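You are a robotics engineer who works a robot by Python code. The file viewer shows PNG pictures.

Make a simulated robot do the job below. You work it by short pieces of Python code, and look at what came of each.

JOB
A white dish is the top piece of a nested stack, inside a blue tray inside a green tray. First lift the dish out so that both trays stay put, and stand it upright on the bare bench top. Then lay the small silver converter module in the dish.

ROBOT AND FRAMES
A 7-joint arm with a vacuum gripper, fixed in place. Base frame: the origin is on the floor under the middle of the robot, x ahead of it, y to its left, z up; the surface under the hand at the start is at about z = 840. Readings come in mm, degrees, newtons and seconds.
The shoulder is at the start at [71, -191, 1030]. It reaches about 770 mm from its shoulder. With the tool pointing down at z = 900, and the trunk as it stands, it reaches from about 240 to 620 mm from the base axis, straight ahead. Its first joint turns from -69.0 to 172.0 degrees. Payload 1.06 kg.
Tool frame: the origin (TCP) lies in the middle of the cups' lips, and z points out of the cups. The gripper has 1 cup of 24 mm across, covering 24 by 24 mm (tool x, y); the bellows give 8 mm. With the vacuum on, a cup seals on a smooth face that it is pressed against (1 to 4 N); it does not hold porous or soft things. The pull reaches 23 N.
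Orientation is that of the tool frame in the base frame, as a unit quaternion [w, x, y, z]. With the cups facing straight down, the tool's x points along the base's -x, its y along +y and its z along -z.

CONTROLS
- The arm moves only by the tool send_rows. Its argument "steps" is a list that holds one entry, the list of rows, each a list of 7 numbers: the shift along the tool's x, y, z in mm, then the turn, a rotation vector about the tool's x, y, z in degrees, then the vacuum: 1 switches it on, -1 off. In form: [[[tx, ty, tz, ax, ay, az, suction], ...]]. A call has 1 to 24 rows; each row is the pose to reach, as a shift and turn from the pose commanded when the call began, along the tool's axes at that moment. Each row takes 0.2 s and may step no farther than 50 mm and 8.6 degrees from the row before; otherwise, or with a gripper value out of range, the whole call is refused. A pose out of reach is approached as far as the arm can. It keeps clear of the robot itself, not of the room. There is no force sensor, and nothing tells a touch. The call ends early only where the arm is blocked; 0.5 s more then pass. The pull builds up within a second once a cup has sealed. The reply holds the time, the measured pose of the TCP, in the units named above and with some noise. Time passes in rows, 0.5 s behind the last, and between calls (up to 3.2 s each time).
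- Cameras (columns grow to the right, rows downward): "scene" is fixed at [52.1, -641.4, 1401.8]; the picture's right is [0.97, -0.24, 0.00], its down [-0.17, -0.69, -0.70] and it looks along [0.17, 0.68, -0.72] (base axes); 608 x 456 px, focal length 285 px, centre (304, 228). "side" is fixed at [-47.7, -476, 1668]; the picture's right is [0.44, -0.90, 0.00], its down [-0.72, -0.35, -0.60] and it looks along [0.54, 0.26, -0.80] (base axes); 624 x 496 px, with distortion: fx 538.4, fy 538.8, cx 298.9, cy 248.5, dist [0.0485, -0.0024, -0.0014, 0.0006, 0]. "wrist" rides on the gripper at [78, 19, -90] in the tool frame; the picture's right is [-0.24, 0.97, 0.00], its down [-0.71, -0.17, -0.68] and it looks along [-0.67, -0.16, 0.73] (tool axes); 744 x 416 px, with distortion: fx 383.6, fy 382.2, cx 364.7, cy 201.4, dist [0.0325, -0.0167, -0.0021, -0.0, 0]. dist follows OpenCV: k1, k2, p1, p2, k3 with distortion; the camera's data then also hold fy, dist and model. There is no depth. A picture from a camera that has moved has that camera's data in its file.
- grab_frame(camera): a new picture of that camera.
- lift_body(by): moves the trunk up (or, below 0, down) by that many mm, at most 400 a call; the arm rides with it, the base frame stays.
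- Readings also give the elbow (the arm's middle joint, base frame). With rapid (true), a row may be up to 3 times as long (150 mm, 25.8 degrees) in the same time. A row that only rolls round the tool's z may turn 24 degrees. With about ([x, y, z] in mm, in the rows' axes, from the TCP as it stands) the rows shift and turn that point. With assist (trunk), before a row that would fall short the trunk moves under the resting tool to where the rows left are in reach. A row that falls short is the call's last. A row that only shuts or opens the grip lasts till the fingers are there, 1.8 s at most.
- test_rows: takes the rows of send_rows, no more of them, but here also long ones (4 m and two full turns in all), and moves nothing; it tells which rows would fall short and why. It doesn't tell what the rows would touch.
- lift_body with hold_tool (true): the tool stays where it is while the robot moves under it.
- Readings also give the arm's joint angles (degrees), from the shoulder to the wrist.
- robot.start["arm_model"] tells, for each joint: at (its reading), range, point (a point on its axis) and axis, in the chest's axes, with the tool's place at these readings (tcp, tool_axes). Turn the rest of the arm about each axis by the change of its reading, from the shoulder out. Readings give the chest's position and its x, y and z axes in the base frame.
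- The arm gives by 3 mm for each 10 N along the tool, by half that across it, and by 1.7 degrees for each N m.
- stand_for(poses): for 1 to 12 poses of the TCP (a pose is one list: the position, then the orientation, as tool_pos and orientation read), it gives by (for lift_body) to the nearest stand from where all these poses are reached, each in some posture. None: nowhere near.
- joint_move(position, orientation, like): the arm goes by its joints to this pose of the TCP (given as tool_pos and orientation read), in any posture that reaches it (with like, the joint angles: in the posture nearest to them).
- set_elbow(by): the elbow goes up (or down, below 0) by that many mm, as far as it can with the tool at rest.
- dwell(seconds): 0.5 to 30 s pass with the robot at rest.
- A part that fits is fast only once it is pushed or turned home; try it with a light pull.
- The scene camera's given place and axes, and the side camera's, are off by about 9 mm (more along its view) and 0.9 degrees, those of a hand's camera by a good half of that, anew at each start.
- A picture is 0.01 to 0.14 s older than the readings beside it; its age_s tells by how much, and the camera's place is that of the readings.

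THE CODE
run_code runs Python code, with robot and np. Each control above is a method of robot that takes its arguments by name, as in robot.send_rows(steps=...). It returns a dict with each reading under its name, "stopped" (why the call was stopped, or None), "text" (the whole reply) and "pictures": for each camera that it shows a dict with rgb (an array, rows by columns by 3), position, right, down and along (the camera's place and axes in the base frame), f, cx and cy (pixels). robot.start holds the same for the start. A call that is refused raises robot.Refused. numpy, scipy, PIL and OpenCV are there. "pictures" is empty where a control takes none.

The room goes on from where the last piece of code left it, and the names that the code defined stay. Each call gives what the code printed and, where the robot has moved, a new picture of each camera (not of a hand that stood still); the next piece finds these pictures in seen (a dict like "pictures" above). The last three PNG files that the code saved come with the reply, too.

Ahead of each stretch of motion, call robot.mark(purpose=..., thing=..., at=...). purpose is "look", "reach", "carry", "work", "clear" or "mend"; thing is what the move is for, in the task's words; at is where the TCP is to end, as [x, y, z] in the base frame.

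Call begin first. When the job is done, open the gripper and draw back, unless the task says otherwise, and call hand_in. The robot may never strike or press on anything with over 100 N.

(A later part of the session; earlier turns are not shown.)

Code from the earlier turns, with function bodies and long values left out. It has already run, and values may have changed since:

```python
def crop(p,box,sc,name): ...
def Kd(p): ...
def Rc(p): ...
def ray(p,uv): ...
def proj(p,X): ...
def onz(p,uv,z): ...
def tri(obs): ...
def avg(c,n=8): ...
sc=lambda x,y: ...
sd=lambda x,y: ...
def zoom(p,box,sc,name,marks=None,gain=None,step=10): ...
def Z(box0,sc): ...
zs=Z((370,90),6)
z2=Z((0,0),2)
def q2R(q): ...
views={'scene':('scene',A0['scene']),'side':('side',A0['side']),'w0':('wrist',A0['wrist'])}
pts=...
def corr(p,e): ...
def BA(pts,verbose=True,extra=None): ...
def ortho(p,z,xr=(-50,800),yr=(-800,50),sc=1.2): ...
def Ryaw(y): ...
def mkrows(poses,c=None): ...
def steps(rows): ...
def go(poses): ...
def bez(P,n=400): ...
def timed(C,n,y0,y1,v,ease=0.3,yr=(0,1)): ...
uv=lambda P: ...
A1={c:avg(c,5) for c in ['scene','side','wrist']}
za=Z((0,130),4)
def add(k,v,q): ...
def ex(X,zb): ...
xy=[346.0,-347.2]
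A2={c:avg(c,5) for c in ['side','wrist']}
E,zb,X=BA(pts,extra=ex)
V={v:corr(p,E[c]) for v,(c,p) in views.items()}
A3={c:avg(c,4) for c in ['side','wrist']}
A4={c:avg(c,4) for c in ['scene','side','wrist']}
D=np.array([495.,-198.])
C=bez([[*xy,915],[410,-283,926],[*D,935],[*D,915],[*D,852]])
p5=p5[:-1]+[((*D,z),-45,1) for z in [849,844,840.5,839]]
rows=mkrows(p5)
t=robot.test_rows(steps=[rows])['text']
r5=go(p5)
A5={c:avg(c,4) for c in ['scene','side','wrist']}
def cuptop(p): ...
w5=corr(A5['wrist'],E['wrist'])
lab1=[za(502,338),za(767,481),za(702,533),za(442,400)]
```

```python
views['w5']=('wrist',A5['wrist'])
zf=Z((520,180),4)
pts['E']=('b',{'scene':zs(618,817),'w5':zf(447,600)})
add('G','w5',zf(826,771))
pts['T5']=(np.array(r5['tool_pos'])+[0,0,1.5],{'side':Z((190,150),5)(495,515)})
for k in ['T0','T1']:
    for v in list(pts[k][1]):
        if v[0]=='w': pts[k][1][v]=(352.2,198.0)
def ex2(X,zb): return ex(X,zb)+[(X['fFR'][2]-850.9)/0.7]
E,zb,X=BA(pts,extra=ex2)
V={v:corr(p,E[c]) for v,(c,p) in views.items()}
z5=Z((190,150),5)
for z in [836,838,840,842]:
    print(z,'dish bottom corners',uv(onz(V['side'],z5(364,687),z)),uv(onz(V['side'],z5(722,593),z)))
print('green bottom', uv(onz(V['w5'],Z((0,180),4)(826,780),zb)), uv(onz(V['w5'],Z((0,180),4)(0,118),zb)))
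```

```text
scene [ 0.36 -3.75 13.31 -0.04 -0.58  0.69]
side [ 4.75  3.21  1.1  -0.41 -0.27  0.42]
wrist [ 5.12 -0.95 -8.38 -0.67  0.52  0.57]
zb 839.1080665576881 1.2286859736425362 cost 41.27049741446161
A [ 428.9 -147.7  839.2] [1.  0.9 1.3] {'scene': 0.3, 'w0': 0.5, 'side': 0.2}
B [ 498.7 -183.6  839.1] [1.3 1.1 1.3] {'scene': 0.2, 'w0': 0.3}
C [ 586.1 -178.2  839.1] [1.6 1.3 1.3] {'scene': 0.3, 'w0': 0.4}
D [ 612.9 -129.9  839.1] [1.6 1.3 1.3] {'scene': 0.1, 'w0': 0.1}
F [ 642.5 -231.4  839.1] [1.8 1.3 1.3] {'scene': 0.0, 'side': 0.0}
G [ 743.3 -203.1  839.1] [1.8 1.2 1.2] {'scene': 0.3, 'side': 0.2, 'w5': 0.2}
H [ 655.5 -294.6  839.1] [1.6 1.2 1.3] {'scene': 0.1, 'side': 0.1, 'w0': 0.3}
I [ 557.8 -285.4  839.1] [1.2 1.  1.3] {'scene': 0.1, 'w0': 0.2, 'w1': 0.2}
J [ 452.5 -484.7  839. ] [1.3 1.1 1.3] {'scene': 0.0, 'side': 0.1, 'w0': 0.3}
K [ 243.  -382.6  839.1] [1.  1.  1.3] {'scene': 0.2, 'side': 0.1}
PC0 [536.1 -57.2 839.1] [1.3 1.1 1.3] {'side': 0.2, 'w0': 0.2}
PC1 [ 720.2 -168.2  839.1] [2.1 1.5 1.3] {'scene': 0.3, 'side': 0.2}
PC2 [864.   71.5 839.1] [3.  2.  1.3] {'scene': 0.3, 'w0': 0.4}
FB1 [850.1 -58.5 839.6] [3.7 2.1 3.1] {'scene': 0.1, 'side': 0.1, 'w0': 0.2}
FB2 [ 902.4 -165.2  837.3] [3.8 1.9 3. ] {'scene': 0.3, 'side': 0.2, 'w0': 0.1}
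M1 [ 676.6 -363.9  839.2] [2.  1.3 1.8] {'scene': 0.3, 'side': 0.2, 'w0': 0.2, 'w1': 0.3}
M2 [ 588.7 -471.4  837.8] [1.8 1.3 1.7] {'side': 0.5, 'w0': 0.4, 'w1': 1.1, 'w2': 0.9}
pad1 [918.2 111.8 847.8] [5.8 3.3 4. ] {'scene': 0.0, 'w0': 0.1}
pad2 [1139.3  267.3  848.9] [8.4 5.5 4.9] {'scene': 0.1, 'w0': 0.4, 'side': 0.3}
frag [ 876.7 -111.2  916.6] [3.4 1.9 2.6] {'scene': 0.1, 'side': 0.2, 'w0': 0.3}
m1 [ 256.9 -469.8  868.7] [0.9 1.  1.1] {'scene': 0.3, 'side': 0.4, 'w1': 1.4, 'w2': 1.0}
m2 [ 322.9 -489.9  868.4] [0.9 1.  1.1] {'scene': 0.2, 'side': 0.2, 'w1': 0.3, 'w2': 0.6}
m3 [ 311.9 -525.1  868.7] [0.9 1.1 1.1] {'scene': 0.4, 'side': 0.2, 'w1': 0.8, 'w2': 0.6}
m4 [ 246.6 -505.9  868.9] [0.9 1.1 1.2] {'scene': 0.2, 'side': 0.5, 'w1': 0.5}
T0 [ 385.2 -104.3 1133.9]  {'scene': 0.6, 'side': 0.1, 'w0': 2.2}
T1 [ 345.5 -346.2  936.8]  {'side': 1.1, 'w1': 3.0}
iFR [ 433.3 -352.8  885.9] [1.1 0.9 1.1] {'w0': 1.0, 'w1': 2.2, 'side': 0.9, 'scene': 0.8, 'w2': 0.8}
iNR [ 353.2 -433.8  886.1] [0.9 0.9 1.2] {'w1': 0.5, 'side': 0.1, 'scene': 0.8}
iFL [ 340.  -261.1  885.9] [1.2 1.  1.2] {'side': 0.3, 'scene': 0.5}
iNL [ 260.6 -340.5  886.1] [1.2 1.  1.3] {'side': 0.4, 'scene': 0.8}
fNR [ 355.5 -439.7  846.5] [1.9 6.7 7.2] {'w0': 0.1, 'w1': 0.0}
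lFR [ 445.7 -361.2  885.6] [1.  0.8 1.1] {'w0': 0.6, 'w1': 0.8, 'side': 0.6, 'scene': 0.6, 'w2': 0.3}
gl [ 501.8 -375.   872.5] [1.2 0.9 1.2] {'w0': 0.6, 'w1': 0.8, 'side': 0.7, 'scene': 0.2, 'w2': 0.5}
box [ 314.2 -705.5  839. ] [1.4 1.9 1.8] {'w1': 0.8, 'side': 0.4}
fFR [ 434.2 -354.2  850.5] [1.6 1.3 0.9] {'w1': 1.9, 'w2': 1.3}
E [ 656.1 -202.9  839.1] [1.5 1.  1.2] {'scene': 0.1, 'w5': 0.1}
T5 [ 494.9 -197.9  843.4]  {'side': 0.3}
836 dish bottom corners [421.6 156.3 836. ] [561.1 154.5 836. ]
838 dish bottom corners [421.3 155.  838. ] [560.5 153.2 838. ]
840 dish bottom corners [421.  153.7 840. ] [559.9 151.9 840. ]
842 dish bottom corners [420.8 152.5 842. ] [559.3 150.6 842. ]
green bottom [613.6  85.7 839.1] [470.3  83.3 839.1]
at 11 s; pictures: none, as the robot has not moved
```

```python
M=np.array([283.0,-503.0])
rel=[((*D,837.8),-45,1),((*D,837.8),-45,-1),((*D,837.8),-45,-1),((*D,838.5),-45,-1)]
C=bez([[*D,838.5],[*D,930],[*D,960],[390,-350,940],[*M,965],[*M,950],[*M,902]])
p6=timed(C,15,-45,-45,-1,ease=0.3)
for p,_,_ in p6: print(uv(p))
rows=mkrows(rel+p6); print(steps(rows)); t=robot.test_rows(steps=[rows])['text']; print(t)
assert 'every row' in t and steps(rows)[0].max()<50
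robot.mark(purpose='clear',thing='white dish',at=[*D,839])
go(rel[:3])
robot.mark(purpose='reach',thing='silver converter module',at=[*M,866])
r6=go(p6)
A6={c:avg(c,4) for c in ['scene','side','wrist']}
zoom(A6['wrist'],(150,0,560,300),3,'a.png')
zoom(A6['side'],(210,180,380,320),6,'b.png')
```

```text
[490.  210.  845.4]
[490.1 209.5 865.2]
[491.2 203.6 894.7]
[495.6 179.3 921.5]
[502.2 142.9 935.1]
[509.1 104.5 942. ]
[516.2  65.6 946. ]
[523.2  26.7 948.4]
[530.2 -12.4 949.6]
[537.2 -51.4 949.7]
[544.2 -90.3 948.1]
[ 550.6 -126.4  942.9]
[ 555.  -151.4  927.8]
[ 555.8 -155.5  908.8]
[ 555.8 -155.6  902. ]
(array([ 1.2,  0. ,  0. ,  0.7,  6.9, 19.8, 30.1, 36.4, 39.4, 39.7, 39.7, 39.7, 39.7, 39.7, 39.6, 37. , 29.5, 19.5,  6.8]), array([0., 0., 0., 0., 0., 0., 0., 0., 0., 0., 0., 0., 0., 0., 0., 0., 0., 0., 0.]))
every row is in reach
clock: 11.6
tool_pos: [493.7, -197.3, 839.7]
orientation: [0.0, 0.383, 0.924, 0.0]
joint angles: [121.4, 47.0, -95.6, 85.3, -89.0, 85.2, -96.9]
elbow: [295.0, -392.3, 1044.7]
joints allow a turn about the tool's z of: [270.0, -70.0]
trunk travel left (down, up): [-340.0, 153.0]
chest position: [50.7, 0.7, 1054.7]
chest axes: [[0.8622, 0.0, -0.5066], [0.0, 1.0, 0.0], [0.5066, 0.0, 0.8622]]
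clock: 15.0
tool_pos: [281.6, -502.9, 902.9]
orientation: [0.0, 0.381, 0.924, -0.002]
joint angles: [128.1, 107.3, -86.2, 98.1, -90.8, 101.0, -144.5]
elbow: [7.8, -488.3, 1033.2]
joints allow a turn about the tool's z of: [310.0, -20.0]
trunk travel left (down, up): [-340.0, 153.0]
chest position: [52.4, -0.5, 1050.0]
chest axes: [[0.8589, 0.0, -0.5122], [0.0, 1.0, 0.0], [0.5122, 0.0, 0.8589]]
at 15 s; pictures: scene, wrist, side, a.png, b.png
```

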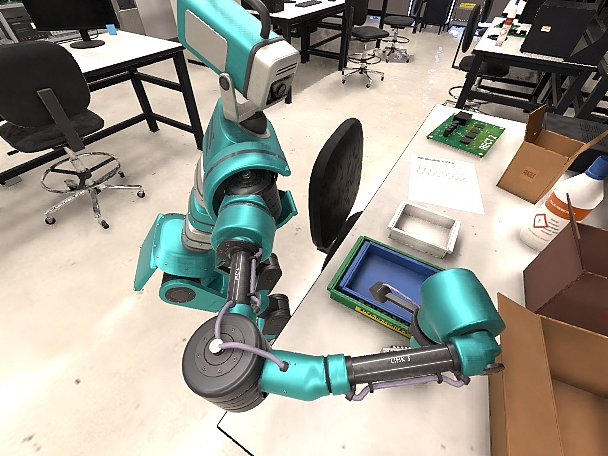

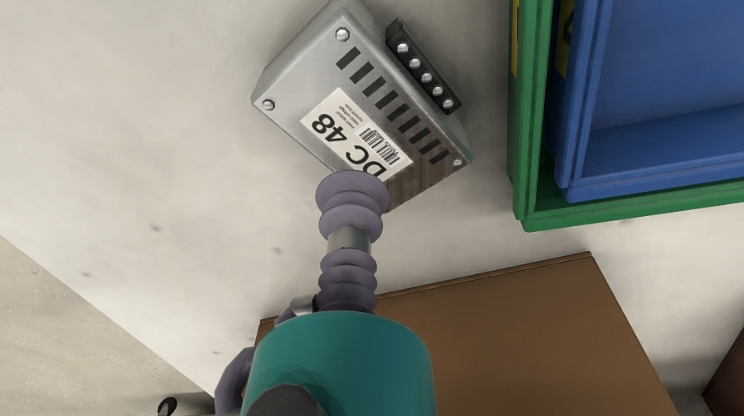

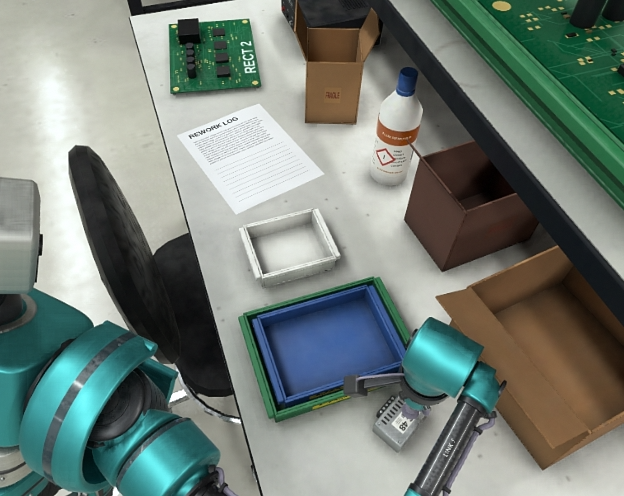

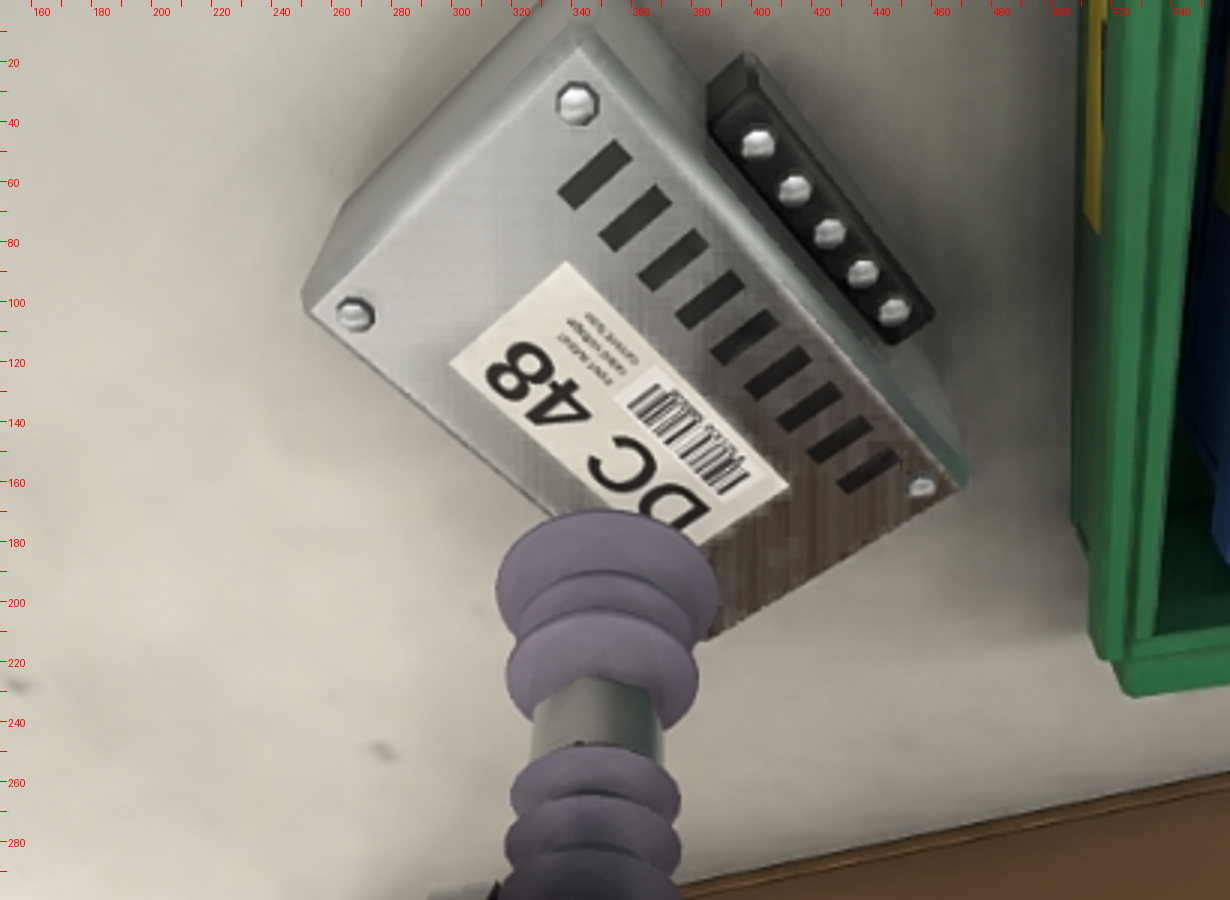

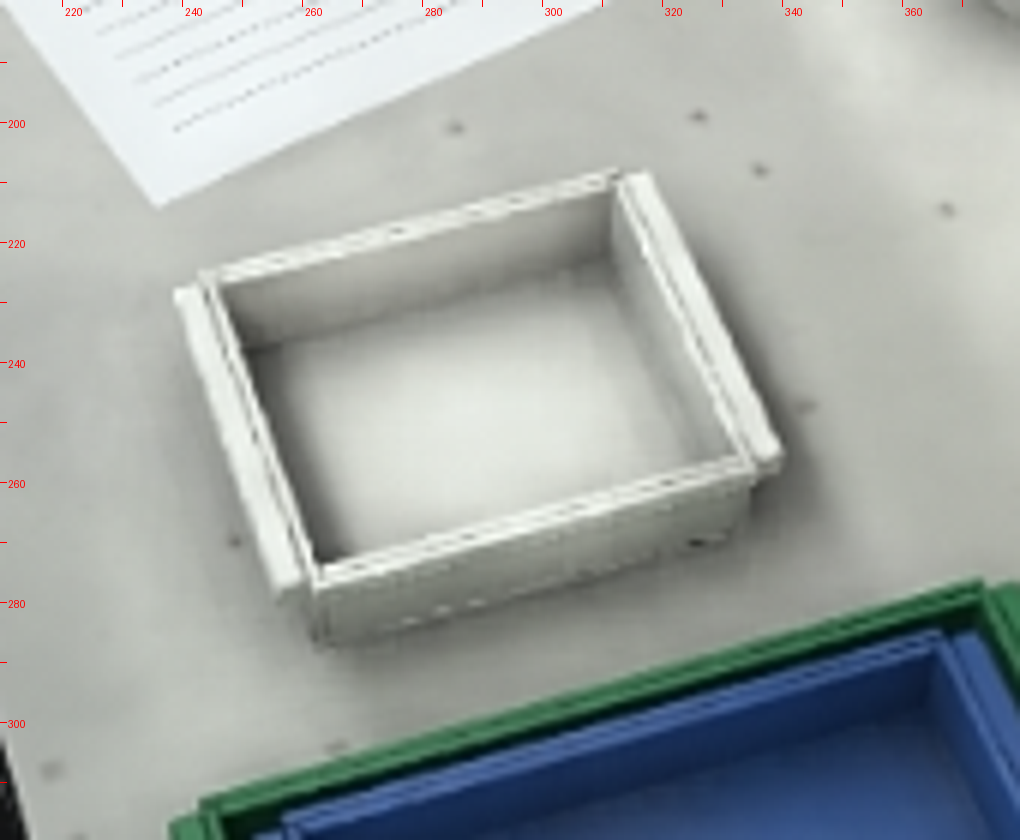

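```python
views['w6']=('wrist',A6['wrist'])
zg=Z((150,0),3); zh=Z((210,180),6)
add('m1','w6',zg(577,103)); add('m4','w6',zg(355,314)); add('m2','w6',zg(921,487))
pts['L1']=('f',{'w6':zg(566,261),'w1':lab1[0]}); pts['L2']=('f',{'w6':zg(790,487),'w1':lab1[1]}); pts['L4']=('f',{'w6':zg(448,362),'w1':lab1[3]})
pts['s1']=('b',{'w6':zg(18,686),'w1':za(230,589)}); pts['s2']=('b',{'w6':zg(381,751),'w1':za(599,648),'side':z2(960,912)})
add('D','side',zh(455,127)); add('E','side',zh(698,117))
E,zb,X=BA(pts,verbose=False,extra=ex2)
V={v:corr(p,E[c]) for v,(c,p) in views.items()}
print(zb)
for k in ['m1','m2','m3','m4','L1','L2','L4','s1','s2']: print(k,X[k])
zl=np.mean([X[k][2] for k in ['L1','L2','L4']])
Lc=(onz(V['w6'],zg(790,487),zl)+onz(V['w6'],zg(448,362),zl))/2; print('label centre',Lc)
print('vent inner ends',onz(V['w6'],zg(683,321),zl),onz(V['w6'],zg(718,357),zl))
dc=np.array([onz(V['side'],zh(*q),878) for q in [(222,286),(612,190),(740,457),(322,568)]]); print(dc,dc.mean(0))
d=X['m2']-X['m1']; print(np.degrees(np.arctan2(d[1],d[0])))
```

```text
839.720063557266
m1 [ 256.8 -468.4  869.4]
m2 [ 322.3 -488.5  869.2]
m3 [ 311.1 -523.8  869.4]
m4 [ 246.  -504.6  869.6]
L1 [ 264.7 -484.5  870.2]
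L2 [ 306.8 -497.4  869.9]
L4 [ 258.7 -504.8  869.5]
s1 [ 220.6 -636.9  839.7]
s2 [ 290.4 -617.4  839.6]
label centre [ 282.6 -500.9  869.9]
vent inner ends [ 280.6 -483.9  869.9] [ 287.  -485.8  869.9]
[[ 489.9 -111.6  878. ]
 [ 580.8 -203.9  878. ]
 [ 501.9 -284.2  878. ]
 [ 409.8 -190.8  878. ]] [ 495.6 -197.6  878. ]
-17.05781437492965
at 15 s; pictures: none, as the robot has not moved
```

```python
M=np.array([283.5,-501.0])
robot.mark(purpose='reach',thing='silver converter module',at=[*M,867])
r7=go([((*M,z),-45,v) for z,v in [(894,-1),(882,-1),(873,1),(867,1),(864,1),(863.5,1),(863.5,1),(863.5,1)]])
w7=avg('wrist',3); ct=cuptop(w7); print('cup top',ct)
crop(w7,(150,50,560,400),3,'a.png')
if ct>170.5:
    robot.mark(purpose='carry',thing='silver converter module',at=[*M,915])
    r8=go([((*M,z),-45,1) for z in [868,876,888,902,915]])
    w8=avg('wrist',3); print('cup top',cuptop(w8))
    crop(w8,(150,50,560,400),3,'b.png')
```

```text
clock: 16.7
tool_pos: [280.8, -501.0, 868.6]
orientation: [0.001, 0.383, 0.924, -0.001]
joint angles: [125.2, 108.2, -90.6, 99.0, -90.9, 93.8, -144.3]
elbow: [5.2, -488.1, 1034.1]
joints allow a turn about the tool's z of: [310.0, -20.0]
trunk travel left (down, up): [-334.0, 158.0]
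chest position: [52.9, 0.2, 1049.5]
chest axes: [[0.8592, -0.0003, -0.5116], [0.0, 1.0, -0.0005], [0.5116, 0.0005, 0.8592]]
cup top 171.34399260628467
clock: 18.1
tool_pos: [281.9, -501.3, 914.9]
orientation: [0.0, 0.383, 0.924, -0.001]
joint angles: [127.7, 106.9, -83.2, 98.1, -90.2, 103.5, -144.0]
elbow: [10.0, -485.9, 1034.7]
joints allow a turn about the tool's z of: [310.0, -20.0]
trunk travel left (down, up): [-334.0, 158.0]
chest position: [52.9, -0.6, 1048.8]
chest axes: [[0.8577, 0.0, -0.5141], [0.0, 1.0, 0.0], [0.5141, 0.0, 0.8577]]
cup top 171.2950151057402
at 18 s; pictures: scene, wrist, side, a.png, b.png
```

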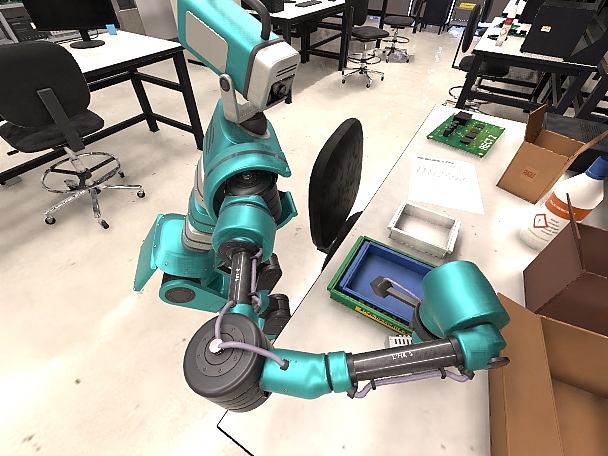

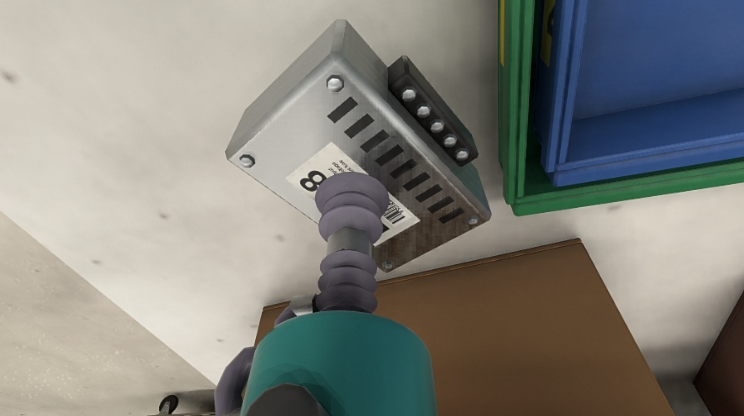

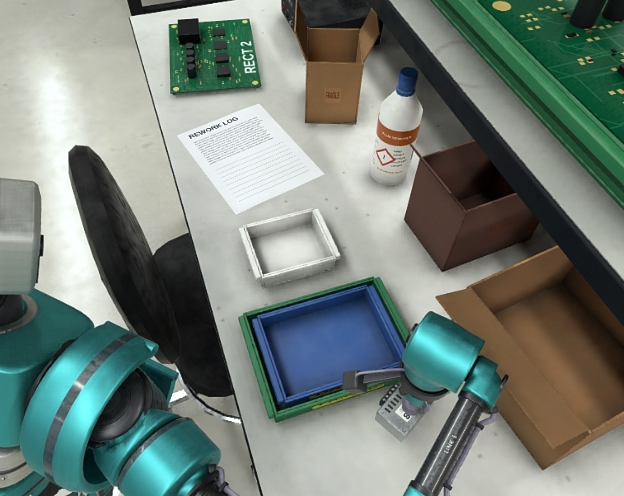

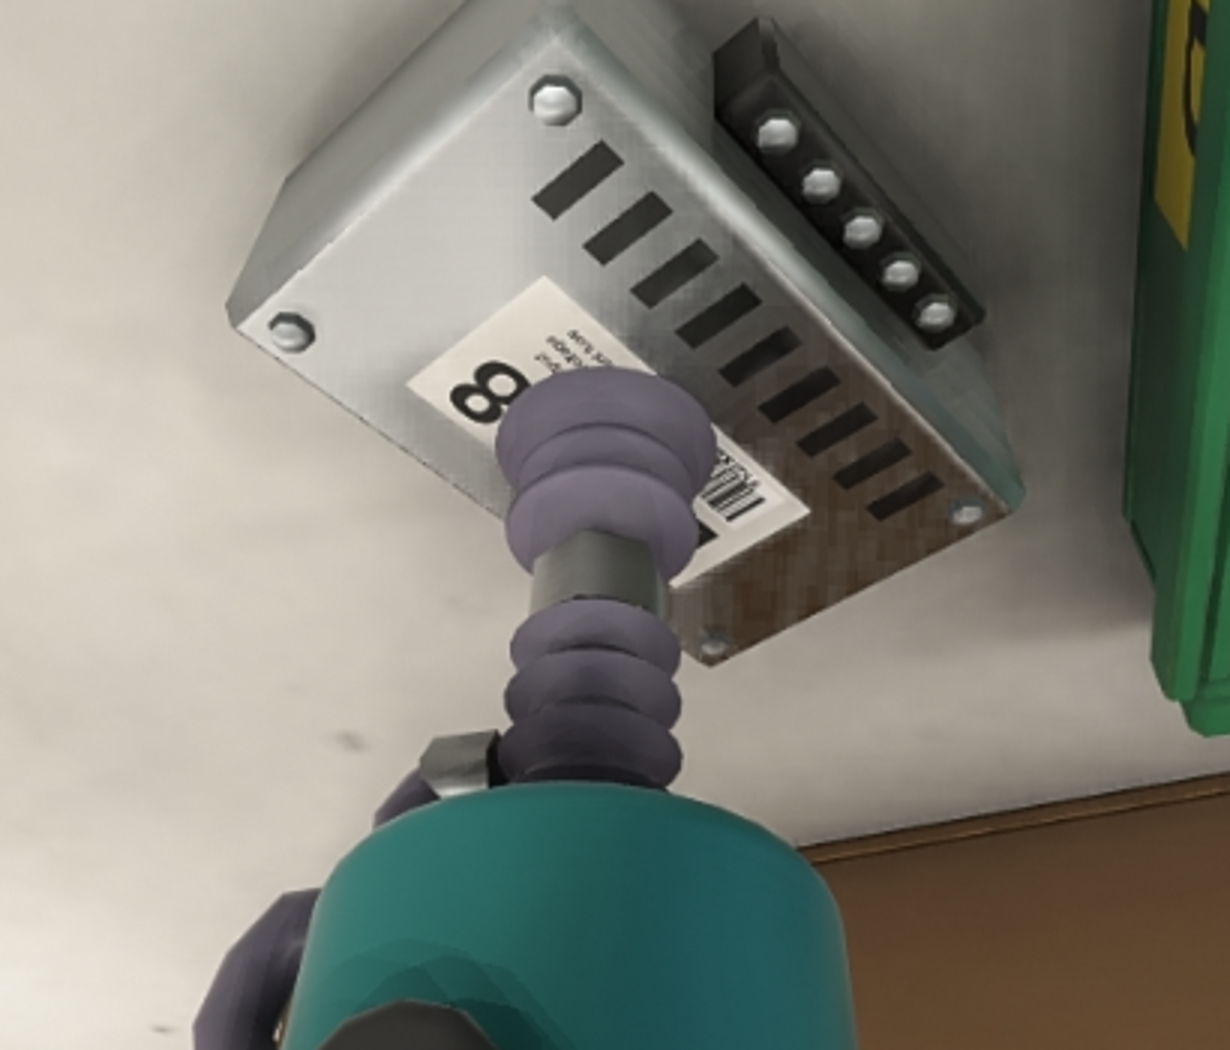

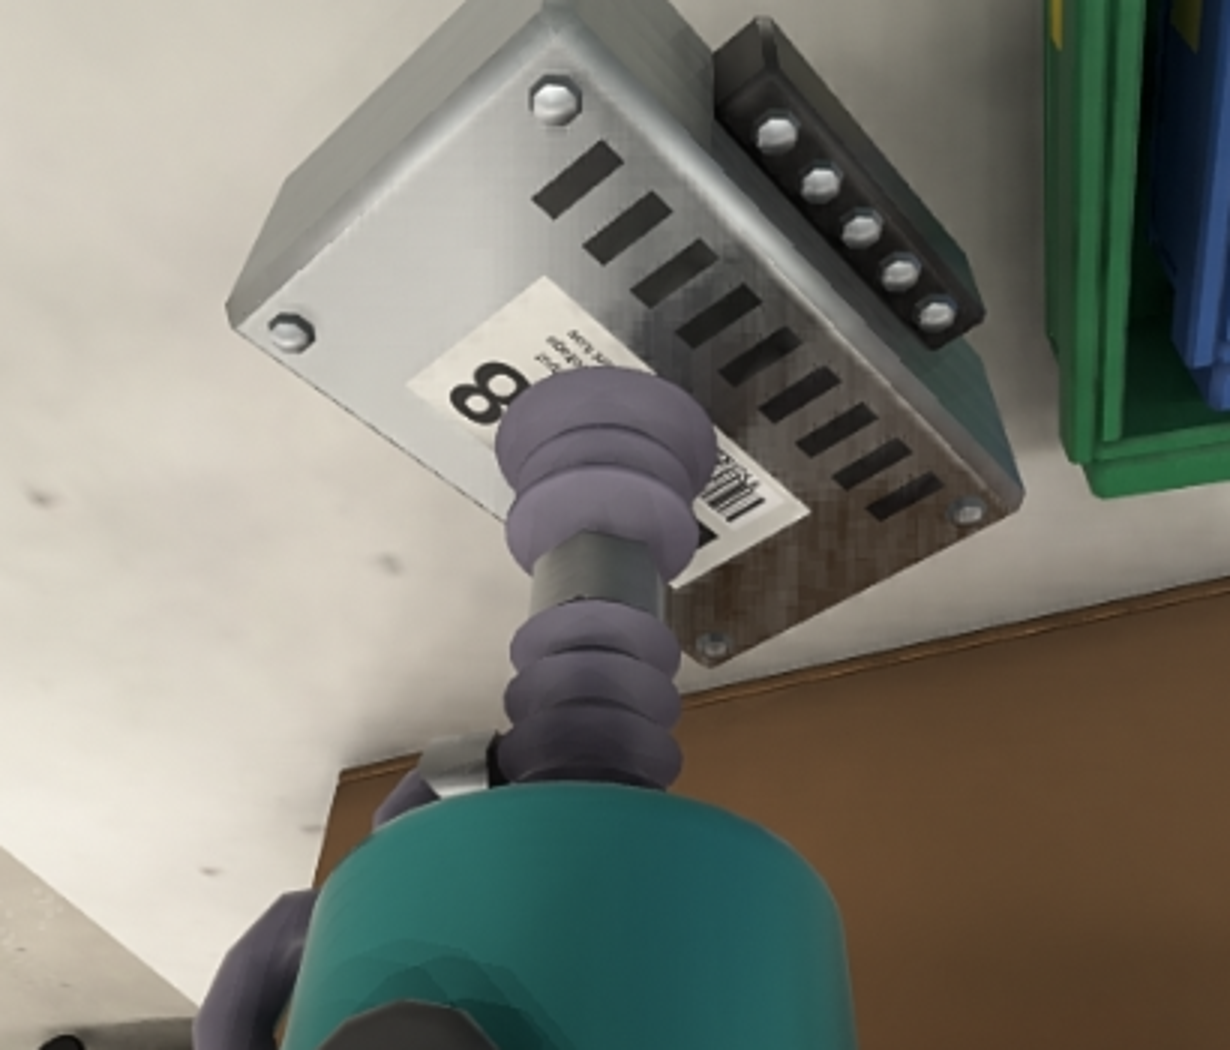

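```python
Q=np.array([488.7,-202.0])
C=bez([[*M,915],[*(M+[8,12]),955],[390,-345,945],[*Q,960],[*Q,965],[*Q,930],[*Q,884]])
p9=timed(C,16,-45,-73,1,ease=0.3,yr=(0.05,0.8))
p9=p9[:-1]+[((*Q,z),-73,1) for z in [881,875,871,869.3]]
for p,y,_ in p9: print(uv(p),round(y,1))
rows=mkrows(p9); print(steps(rows)); t=robot.test_rows(steps=[rows])['text']; print(t)
assert 'every row' in t and steps(rows)[0].max()<50
for p,y,_ in p9:
    if np.linalg.norm(np.array(p[:2])-Q)>10 and np.linalg.norm(np.array(p[:2])-M)>15: assert p[2]>925
robot.mark(purpose='carry',thing='silver converter module',at=[*Q,872])
r9=go(p9)
A9={c:avg(c,4) for c in ['side','wrist']}
print(cuptop(A9['wrist']))
zoom(A9['wrist'],(0,0,744,416),2,'a.png')
zoom(A9['side'],(210,160,380,320),6,'b.png')
```

```text
[ 554.2 -151.   919.7] -45.0
[ 551.7 -138.2  928.3] -45.0
[ 547.4 -115.2  935.2] -47.2
[541.9 -85.6 940.3] -49.9
[535.8 -53.1 944. ] -52.9
[529.7 -20.2 946.8] -55.8
[523.5  12.8 948.9] -58.8
[517.4  45.8 950.6] -61.8
[511.3  78.8 951.9] -64.8
[505.2 111.8 952.5] -67.8
[499.1 144.8 951.9] -70.8
[493.1 177.2 947.5] -73.0
[489.  199.6 929.2] -73.0
[488.4 202.6 905.1] -73.0
[488.4 202.7 889.4] -73.0
[488.4 202.7 881. ] -73
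[488.4 202.7 875. ] -73
[488.4 202.7 871. ] -73
[488.4 202.7 869.3] -73
(array([ 5.5, 15.7, 24.4, 30.5, 33.3, 33.6, 33.6, 33.6, 33.6, 33.6, 33.6, 33.2, 29.1, 24.3, 15.7,  8.4,  6. ,  4. ,  1.7]), array([0. , 0. , 2.2, 2.7, 3. , 3. , 3. , 3. , 3. , 3. , 3. , 2.2, 0. , 0. , 0. , 0. , 0. , 0. , 0. ]))
every row is in reach
clock: 22.1
tool_pos: [486.7, -201.9, 872.6]
orientation: [0.001, 0.595, 0.804, 0.001]
joint angles: [119.9, 48.7, -85.9, 87.5, -90.8, 93.4, -68.3]
elbow: [288.6, -398.0, 1040.4]
joints allow a turn about the tool's z of: [240.0, -100.0]
trunk travel left (down, up): [-334.0, 158.0]
chest position: [52.6, -0.0, 1049.9]
chest axes: [[0.8601, 0.0, -0.5101], [0.0, 1.0, 0.0], [0.5101, 0.0, 0.8601]]
170.39791666666667
at 22 s; pictures: scene, wrist, side, a.png, b.png
```

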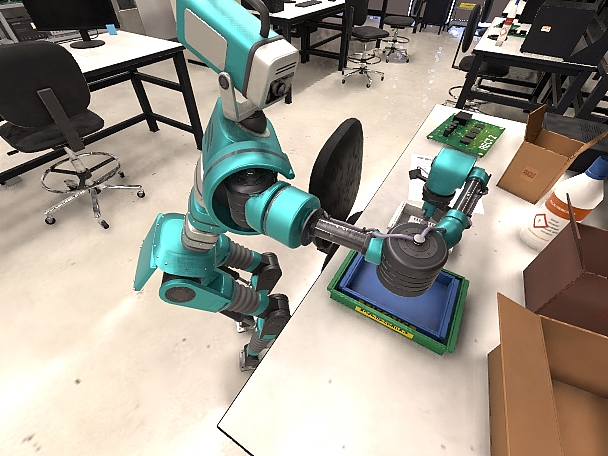

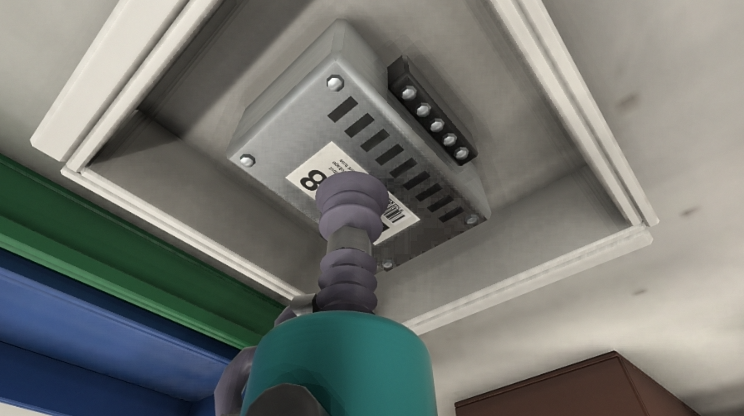

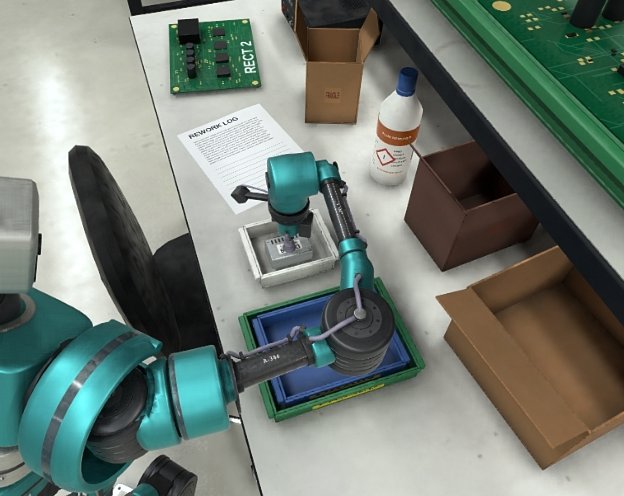

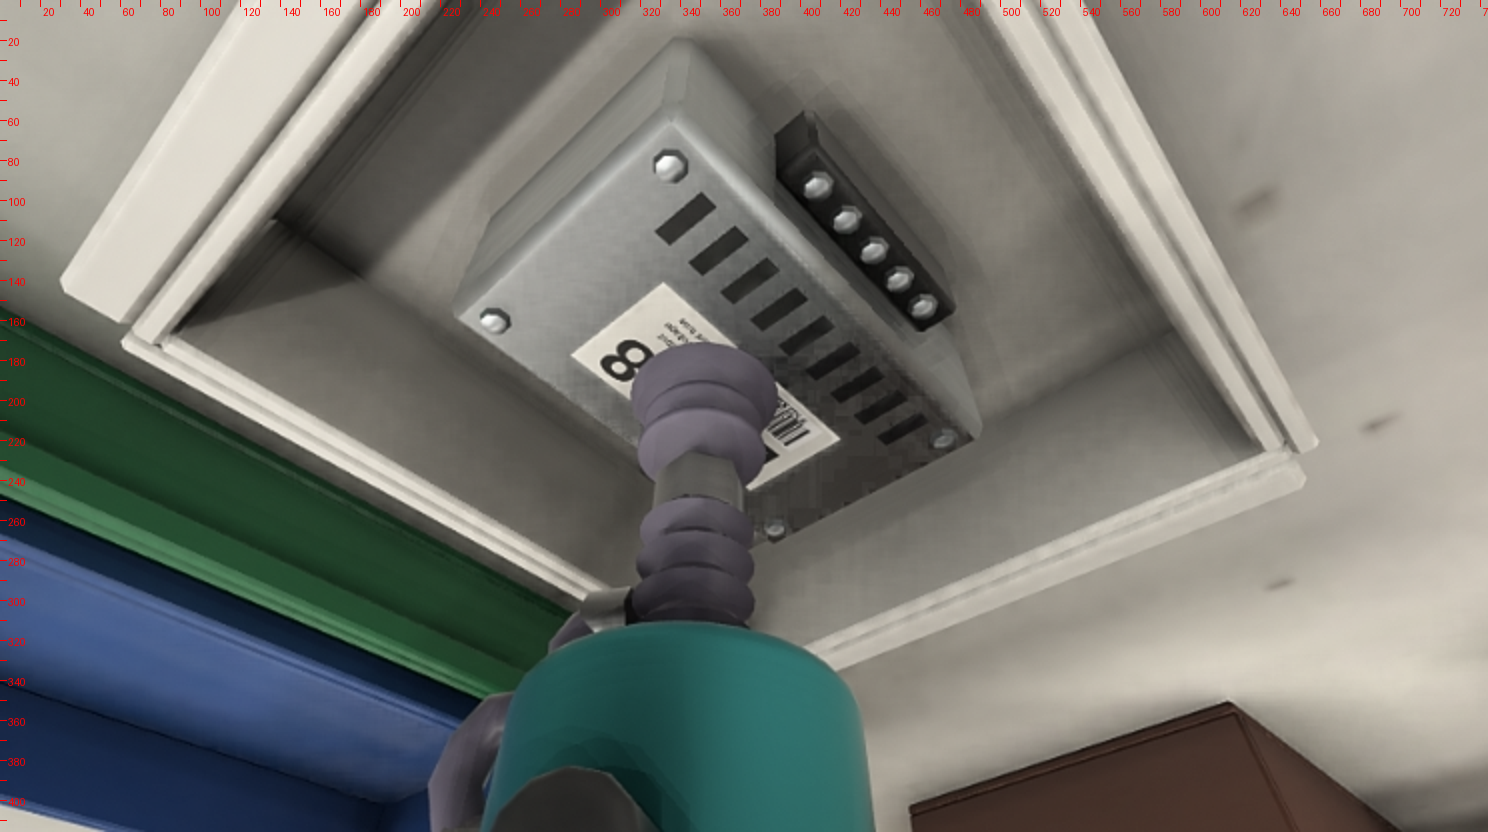

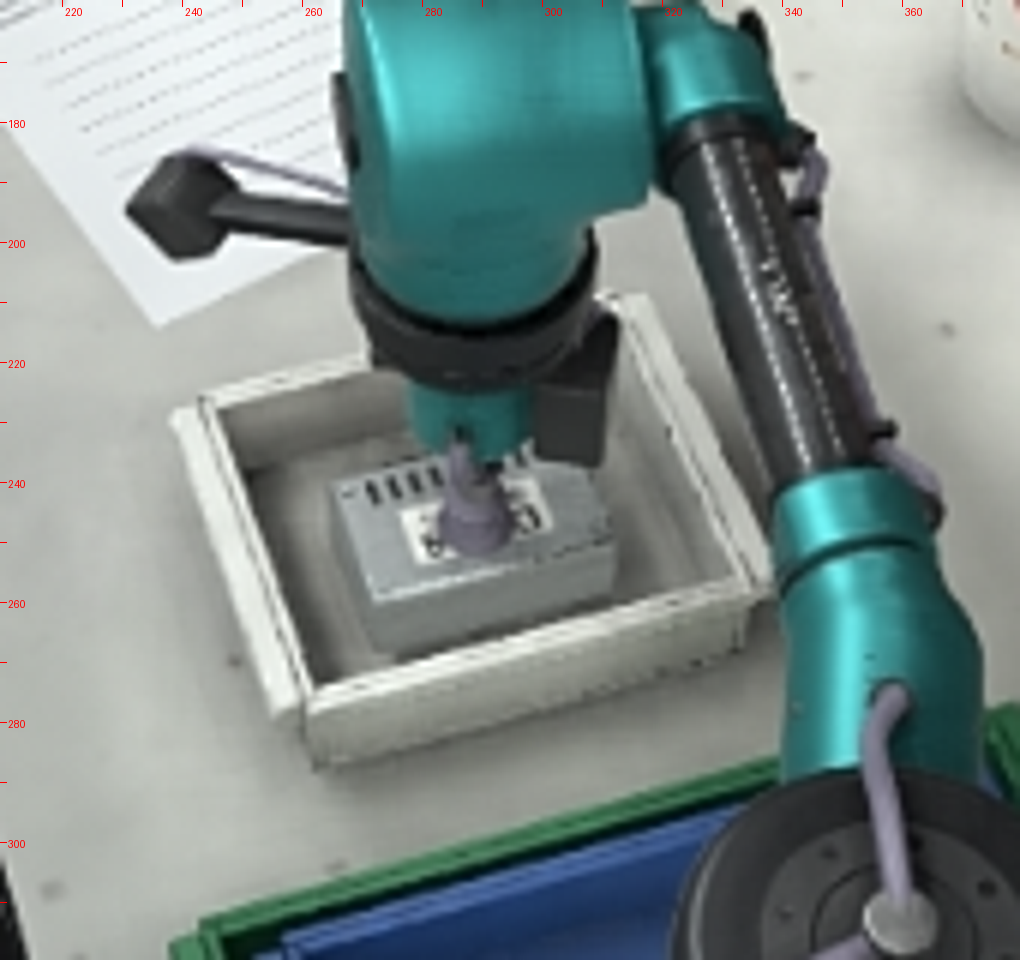

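```python
endp=[450,-180,1010]
rel=[((*Q,869.3),-73,-1)]*3
p10=timed(bez([[*Q,869.3],[*Q,930],[*Q,970],endp]),7,-73,-73,-1,ease=0.4)
rows=mkrows(rel+p10); t=robot.test_rows(steps=[rows])['text']; print(t,steps(rows)[0])
assert 'every row' in t
robot.mark(purpose='clear',thing='silver converter module',at=endp)
r10=go(rel+p10)
A10={c:avg(c,4) for c in ['scene','side','wrist']}
zoom(A10['wrist'],(0,0,744,416),2,'a.png')
zoom(A10['side'],(200,170,450,440),4,'b.png')
zoom(A10['scene'],(310,170,500,380),5,'c.png')
```

```text
every row is in reach [ 0.   0.   0.   8.5 22.8 30.1 30.8 30.  22.7  8.4]
clock: 24.8
tool_pos: [448.7, -179.8, 1009.2]
orientation: [0.0, 0.595, 0.804, -0.001]
joint angles: [139.1, 46.8, -88.3, 90.4, -76.9, 105.1, -61.6]
elbow: [286.4, -388.4, 1116.2]
joints allow a turn about the tool's z of: [240.0, -110.0]
trunk travel left (down, up): [-334.0, 158.0]
chest position: [51.9, 0.1, 1052.4]
chest axes: [[0.8607, 0.0, -0.509], [0.0, 1.0, 0.0001], [0.509, -0.0001, 0.8607]]
at 25 s; pictures: scene, wrist, side, a.png, b.png, c.png
```

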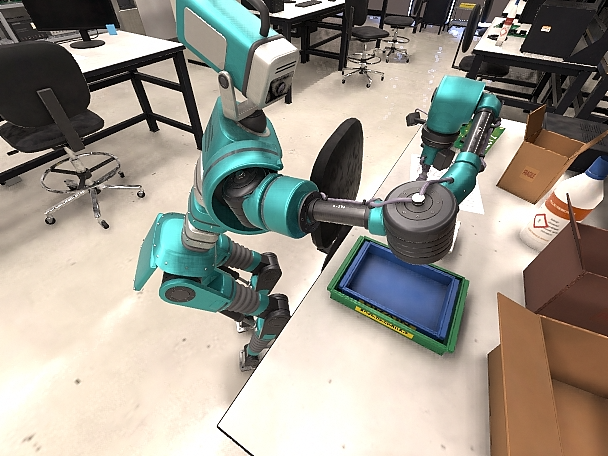

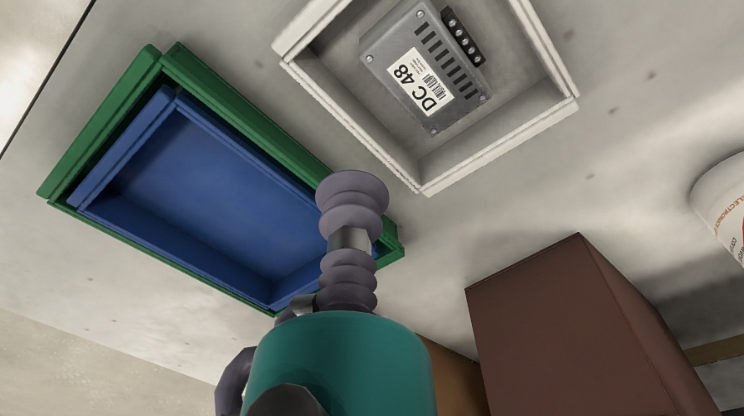

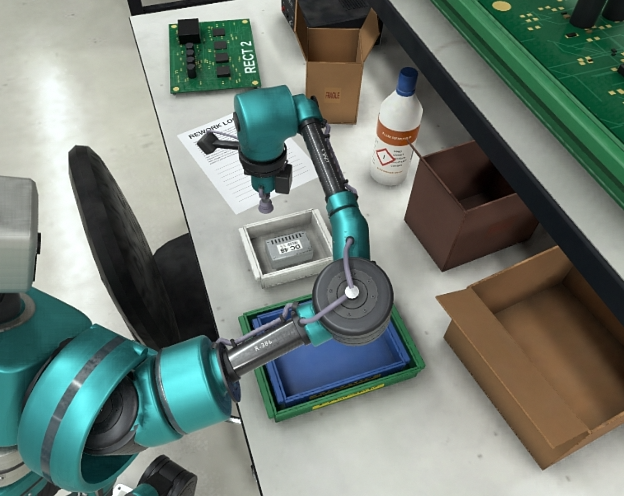

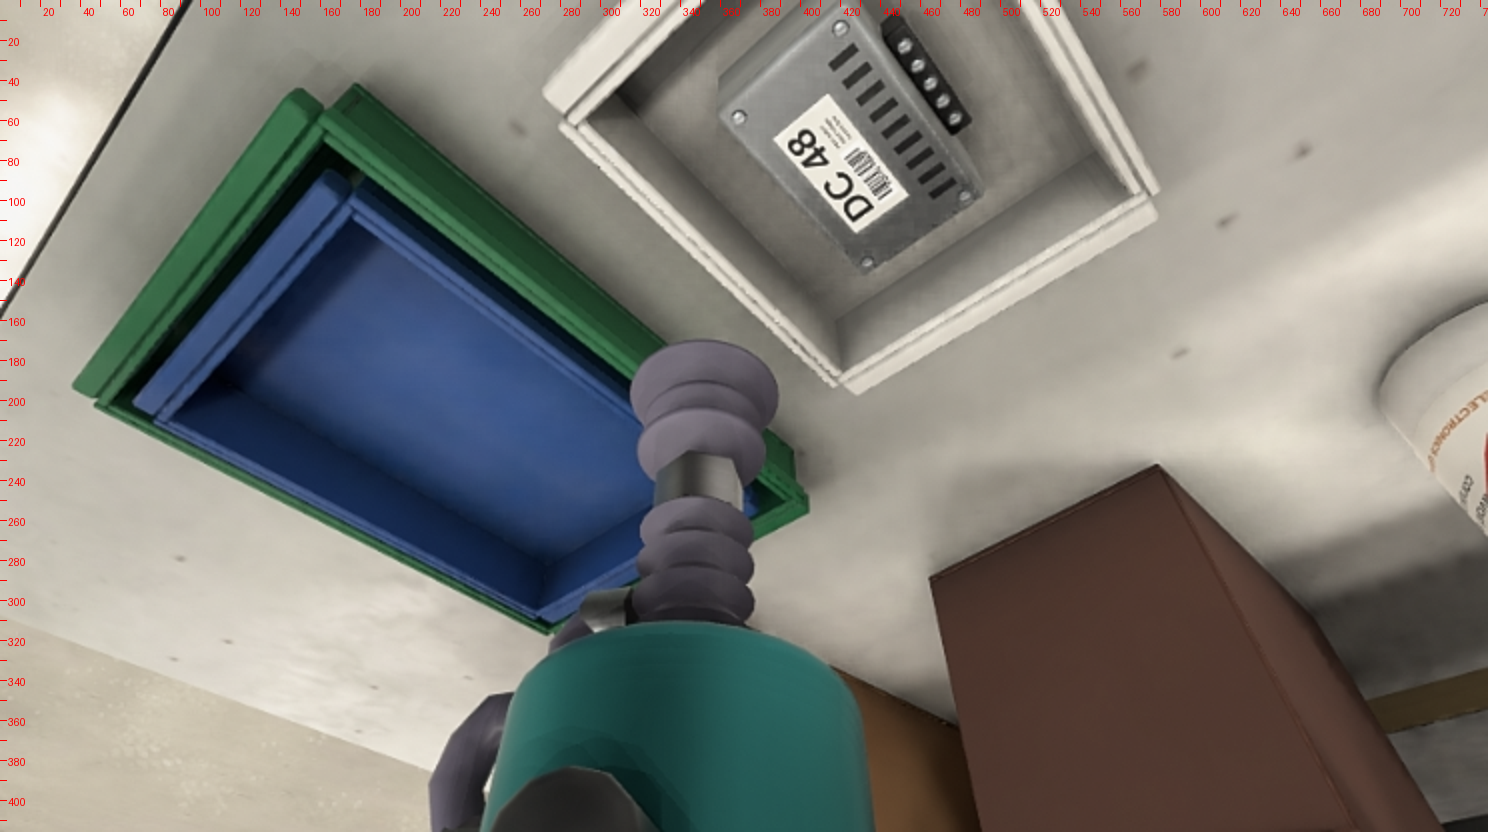

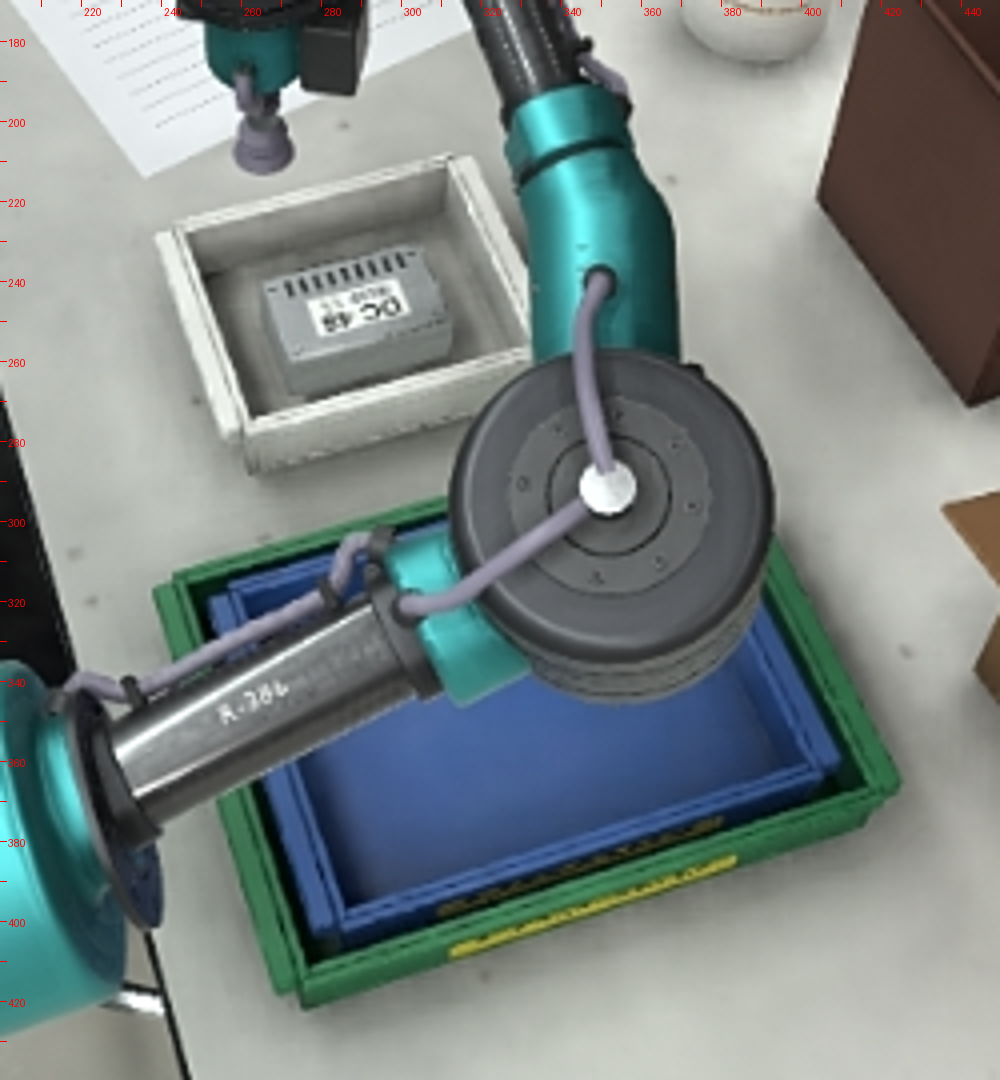

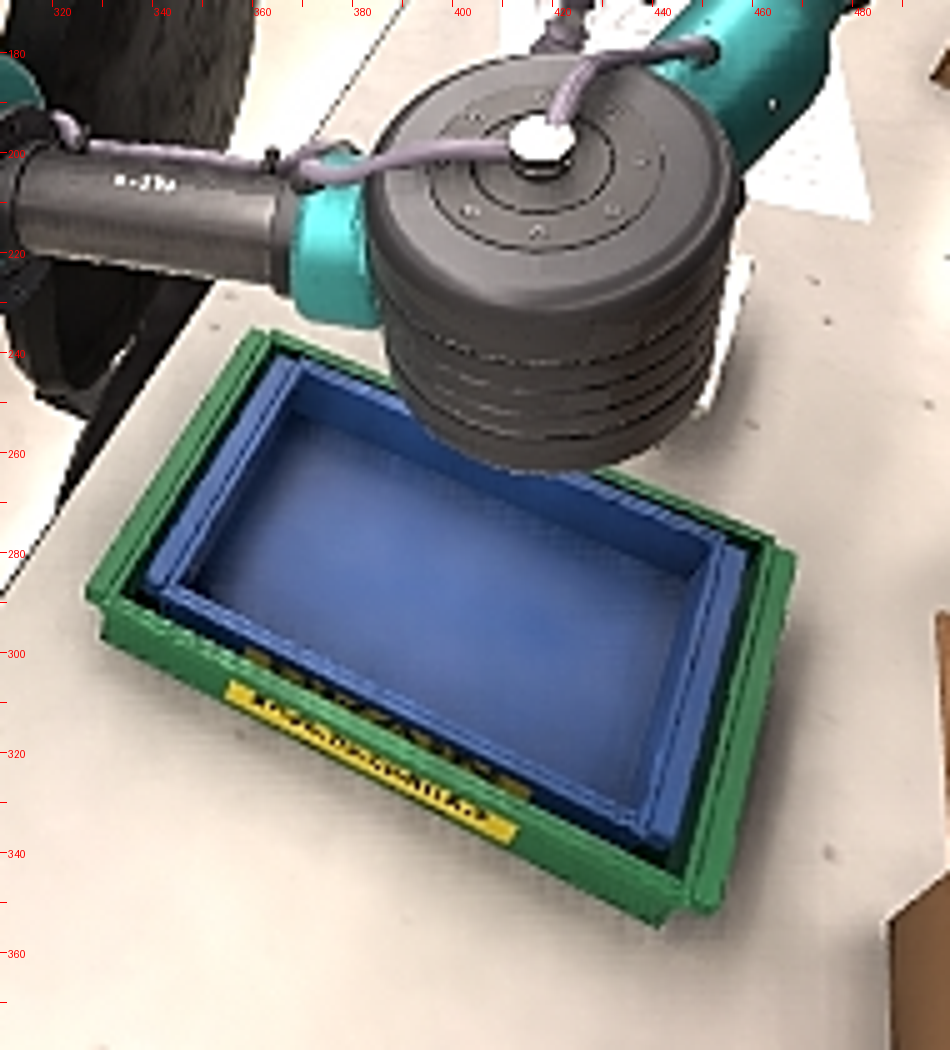

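Request:
hand_in()

```text
Handed in.
```

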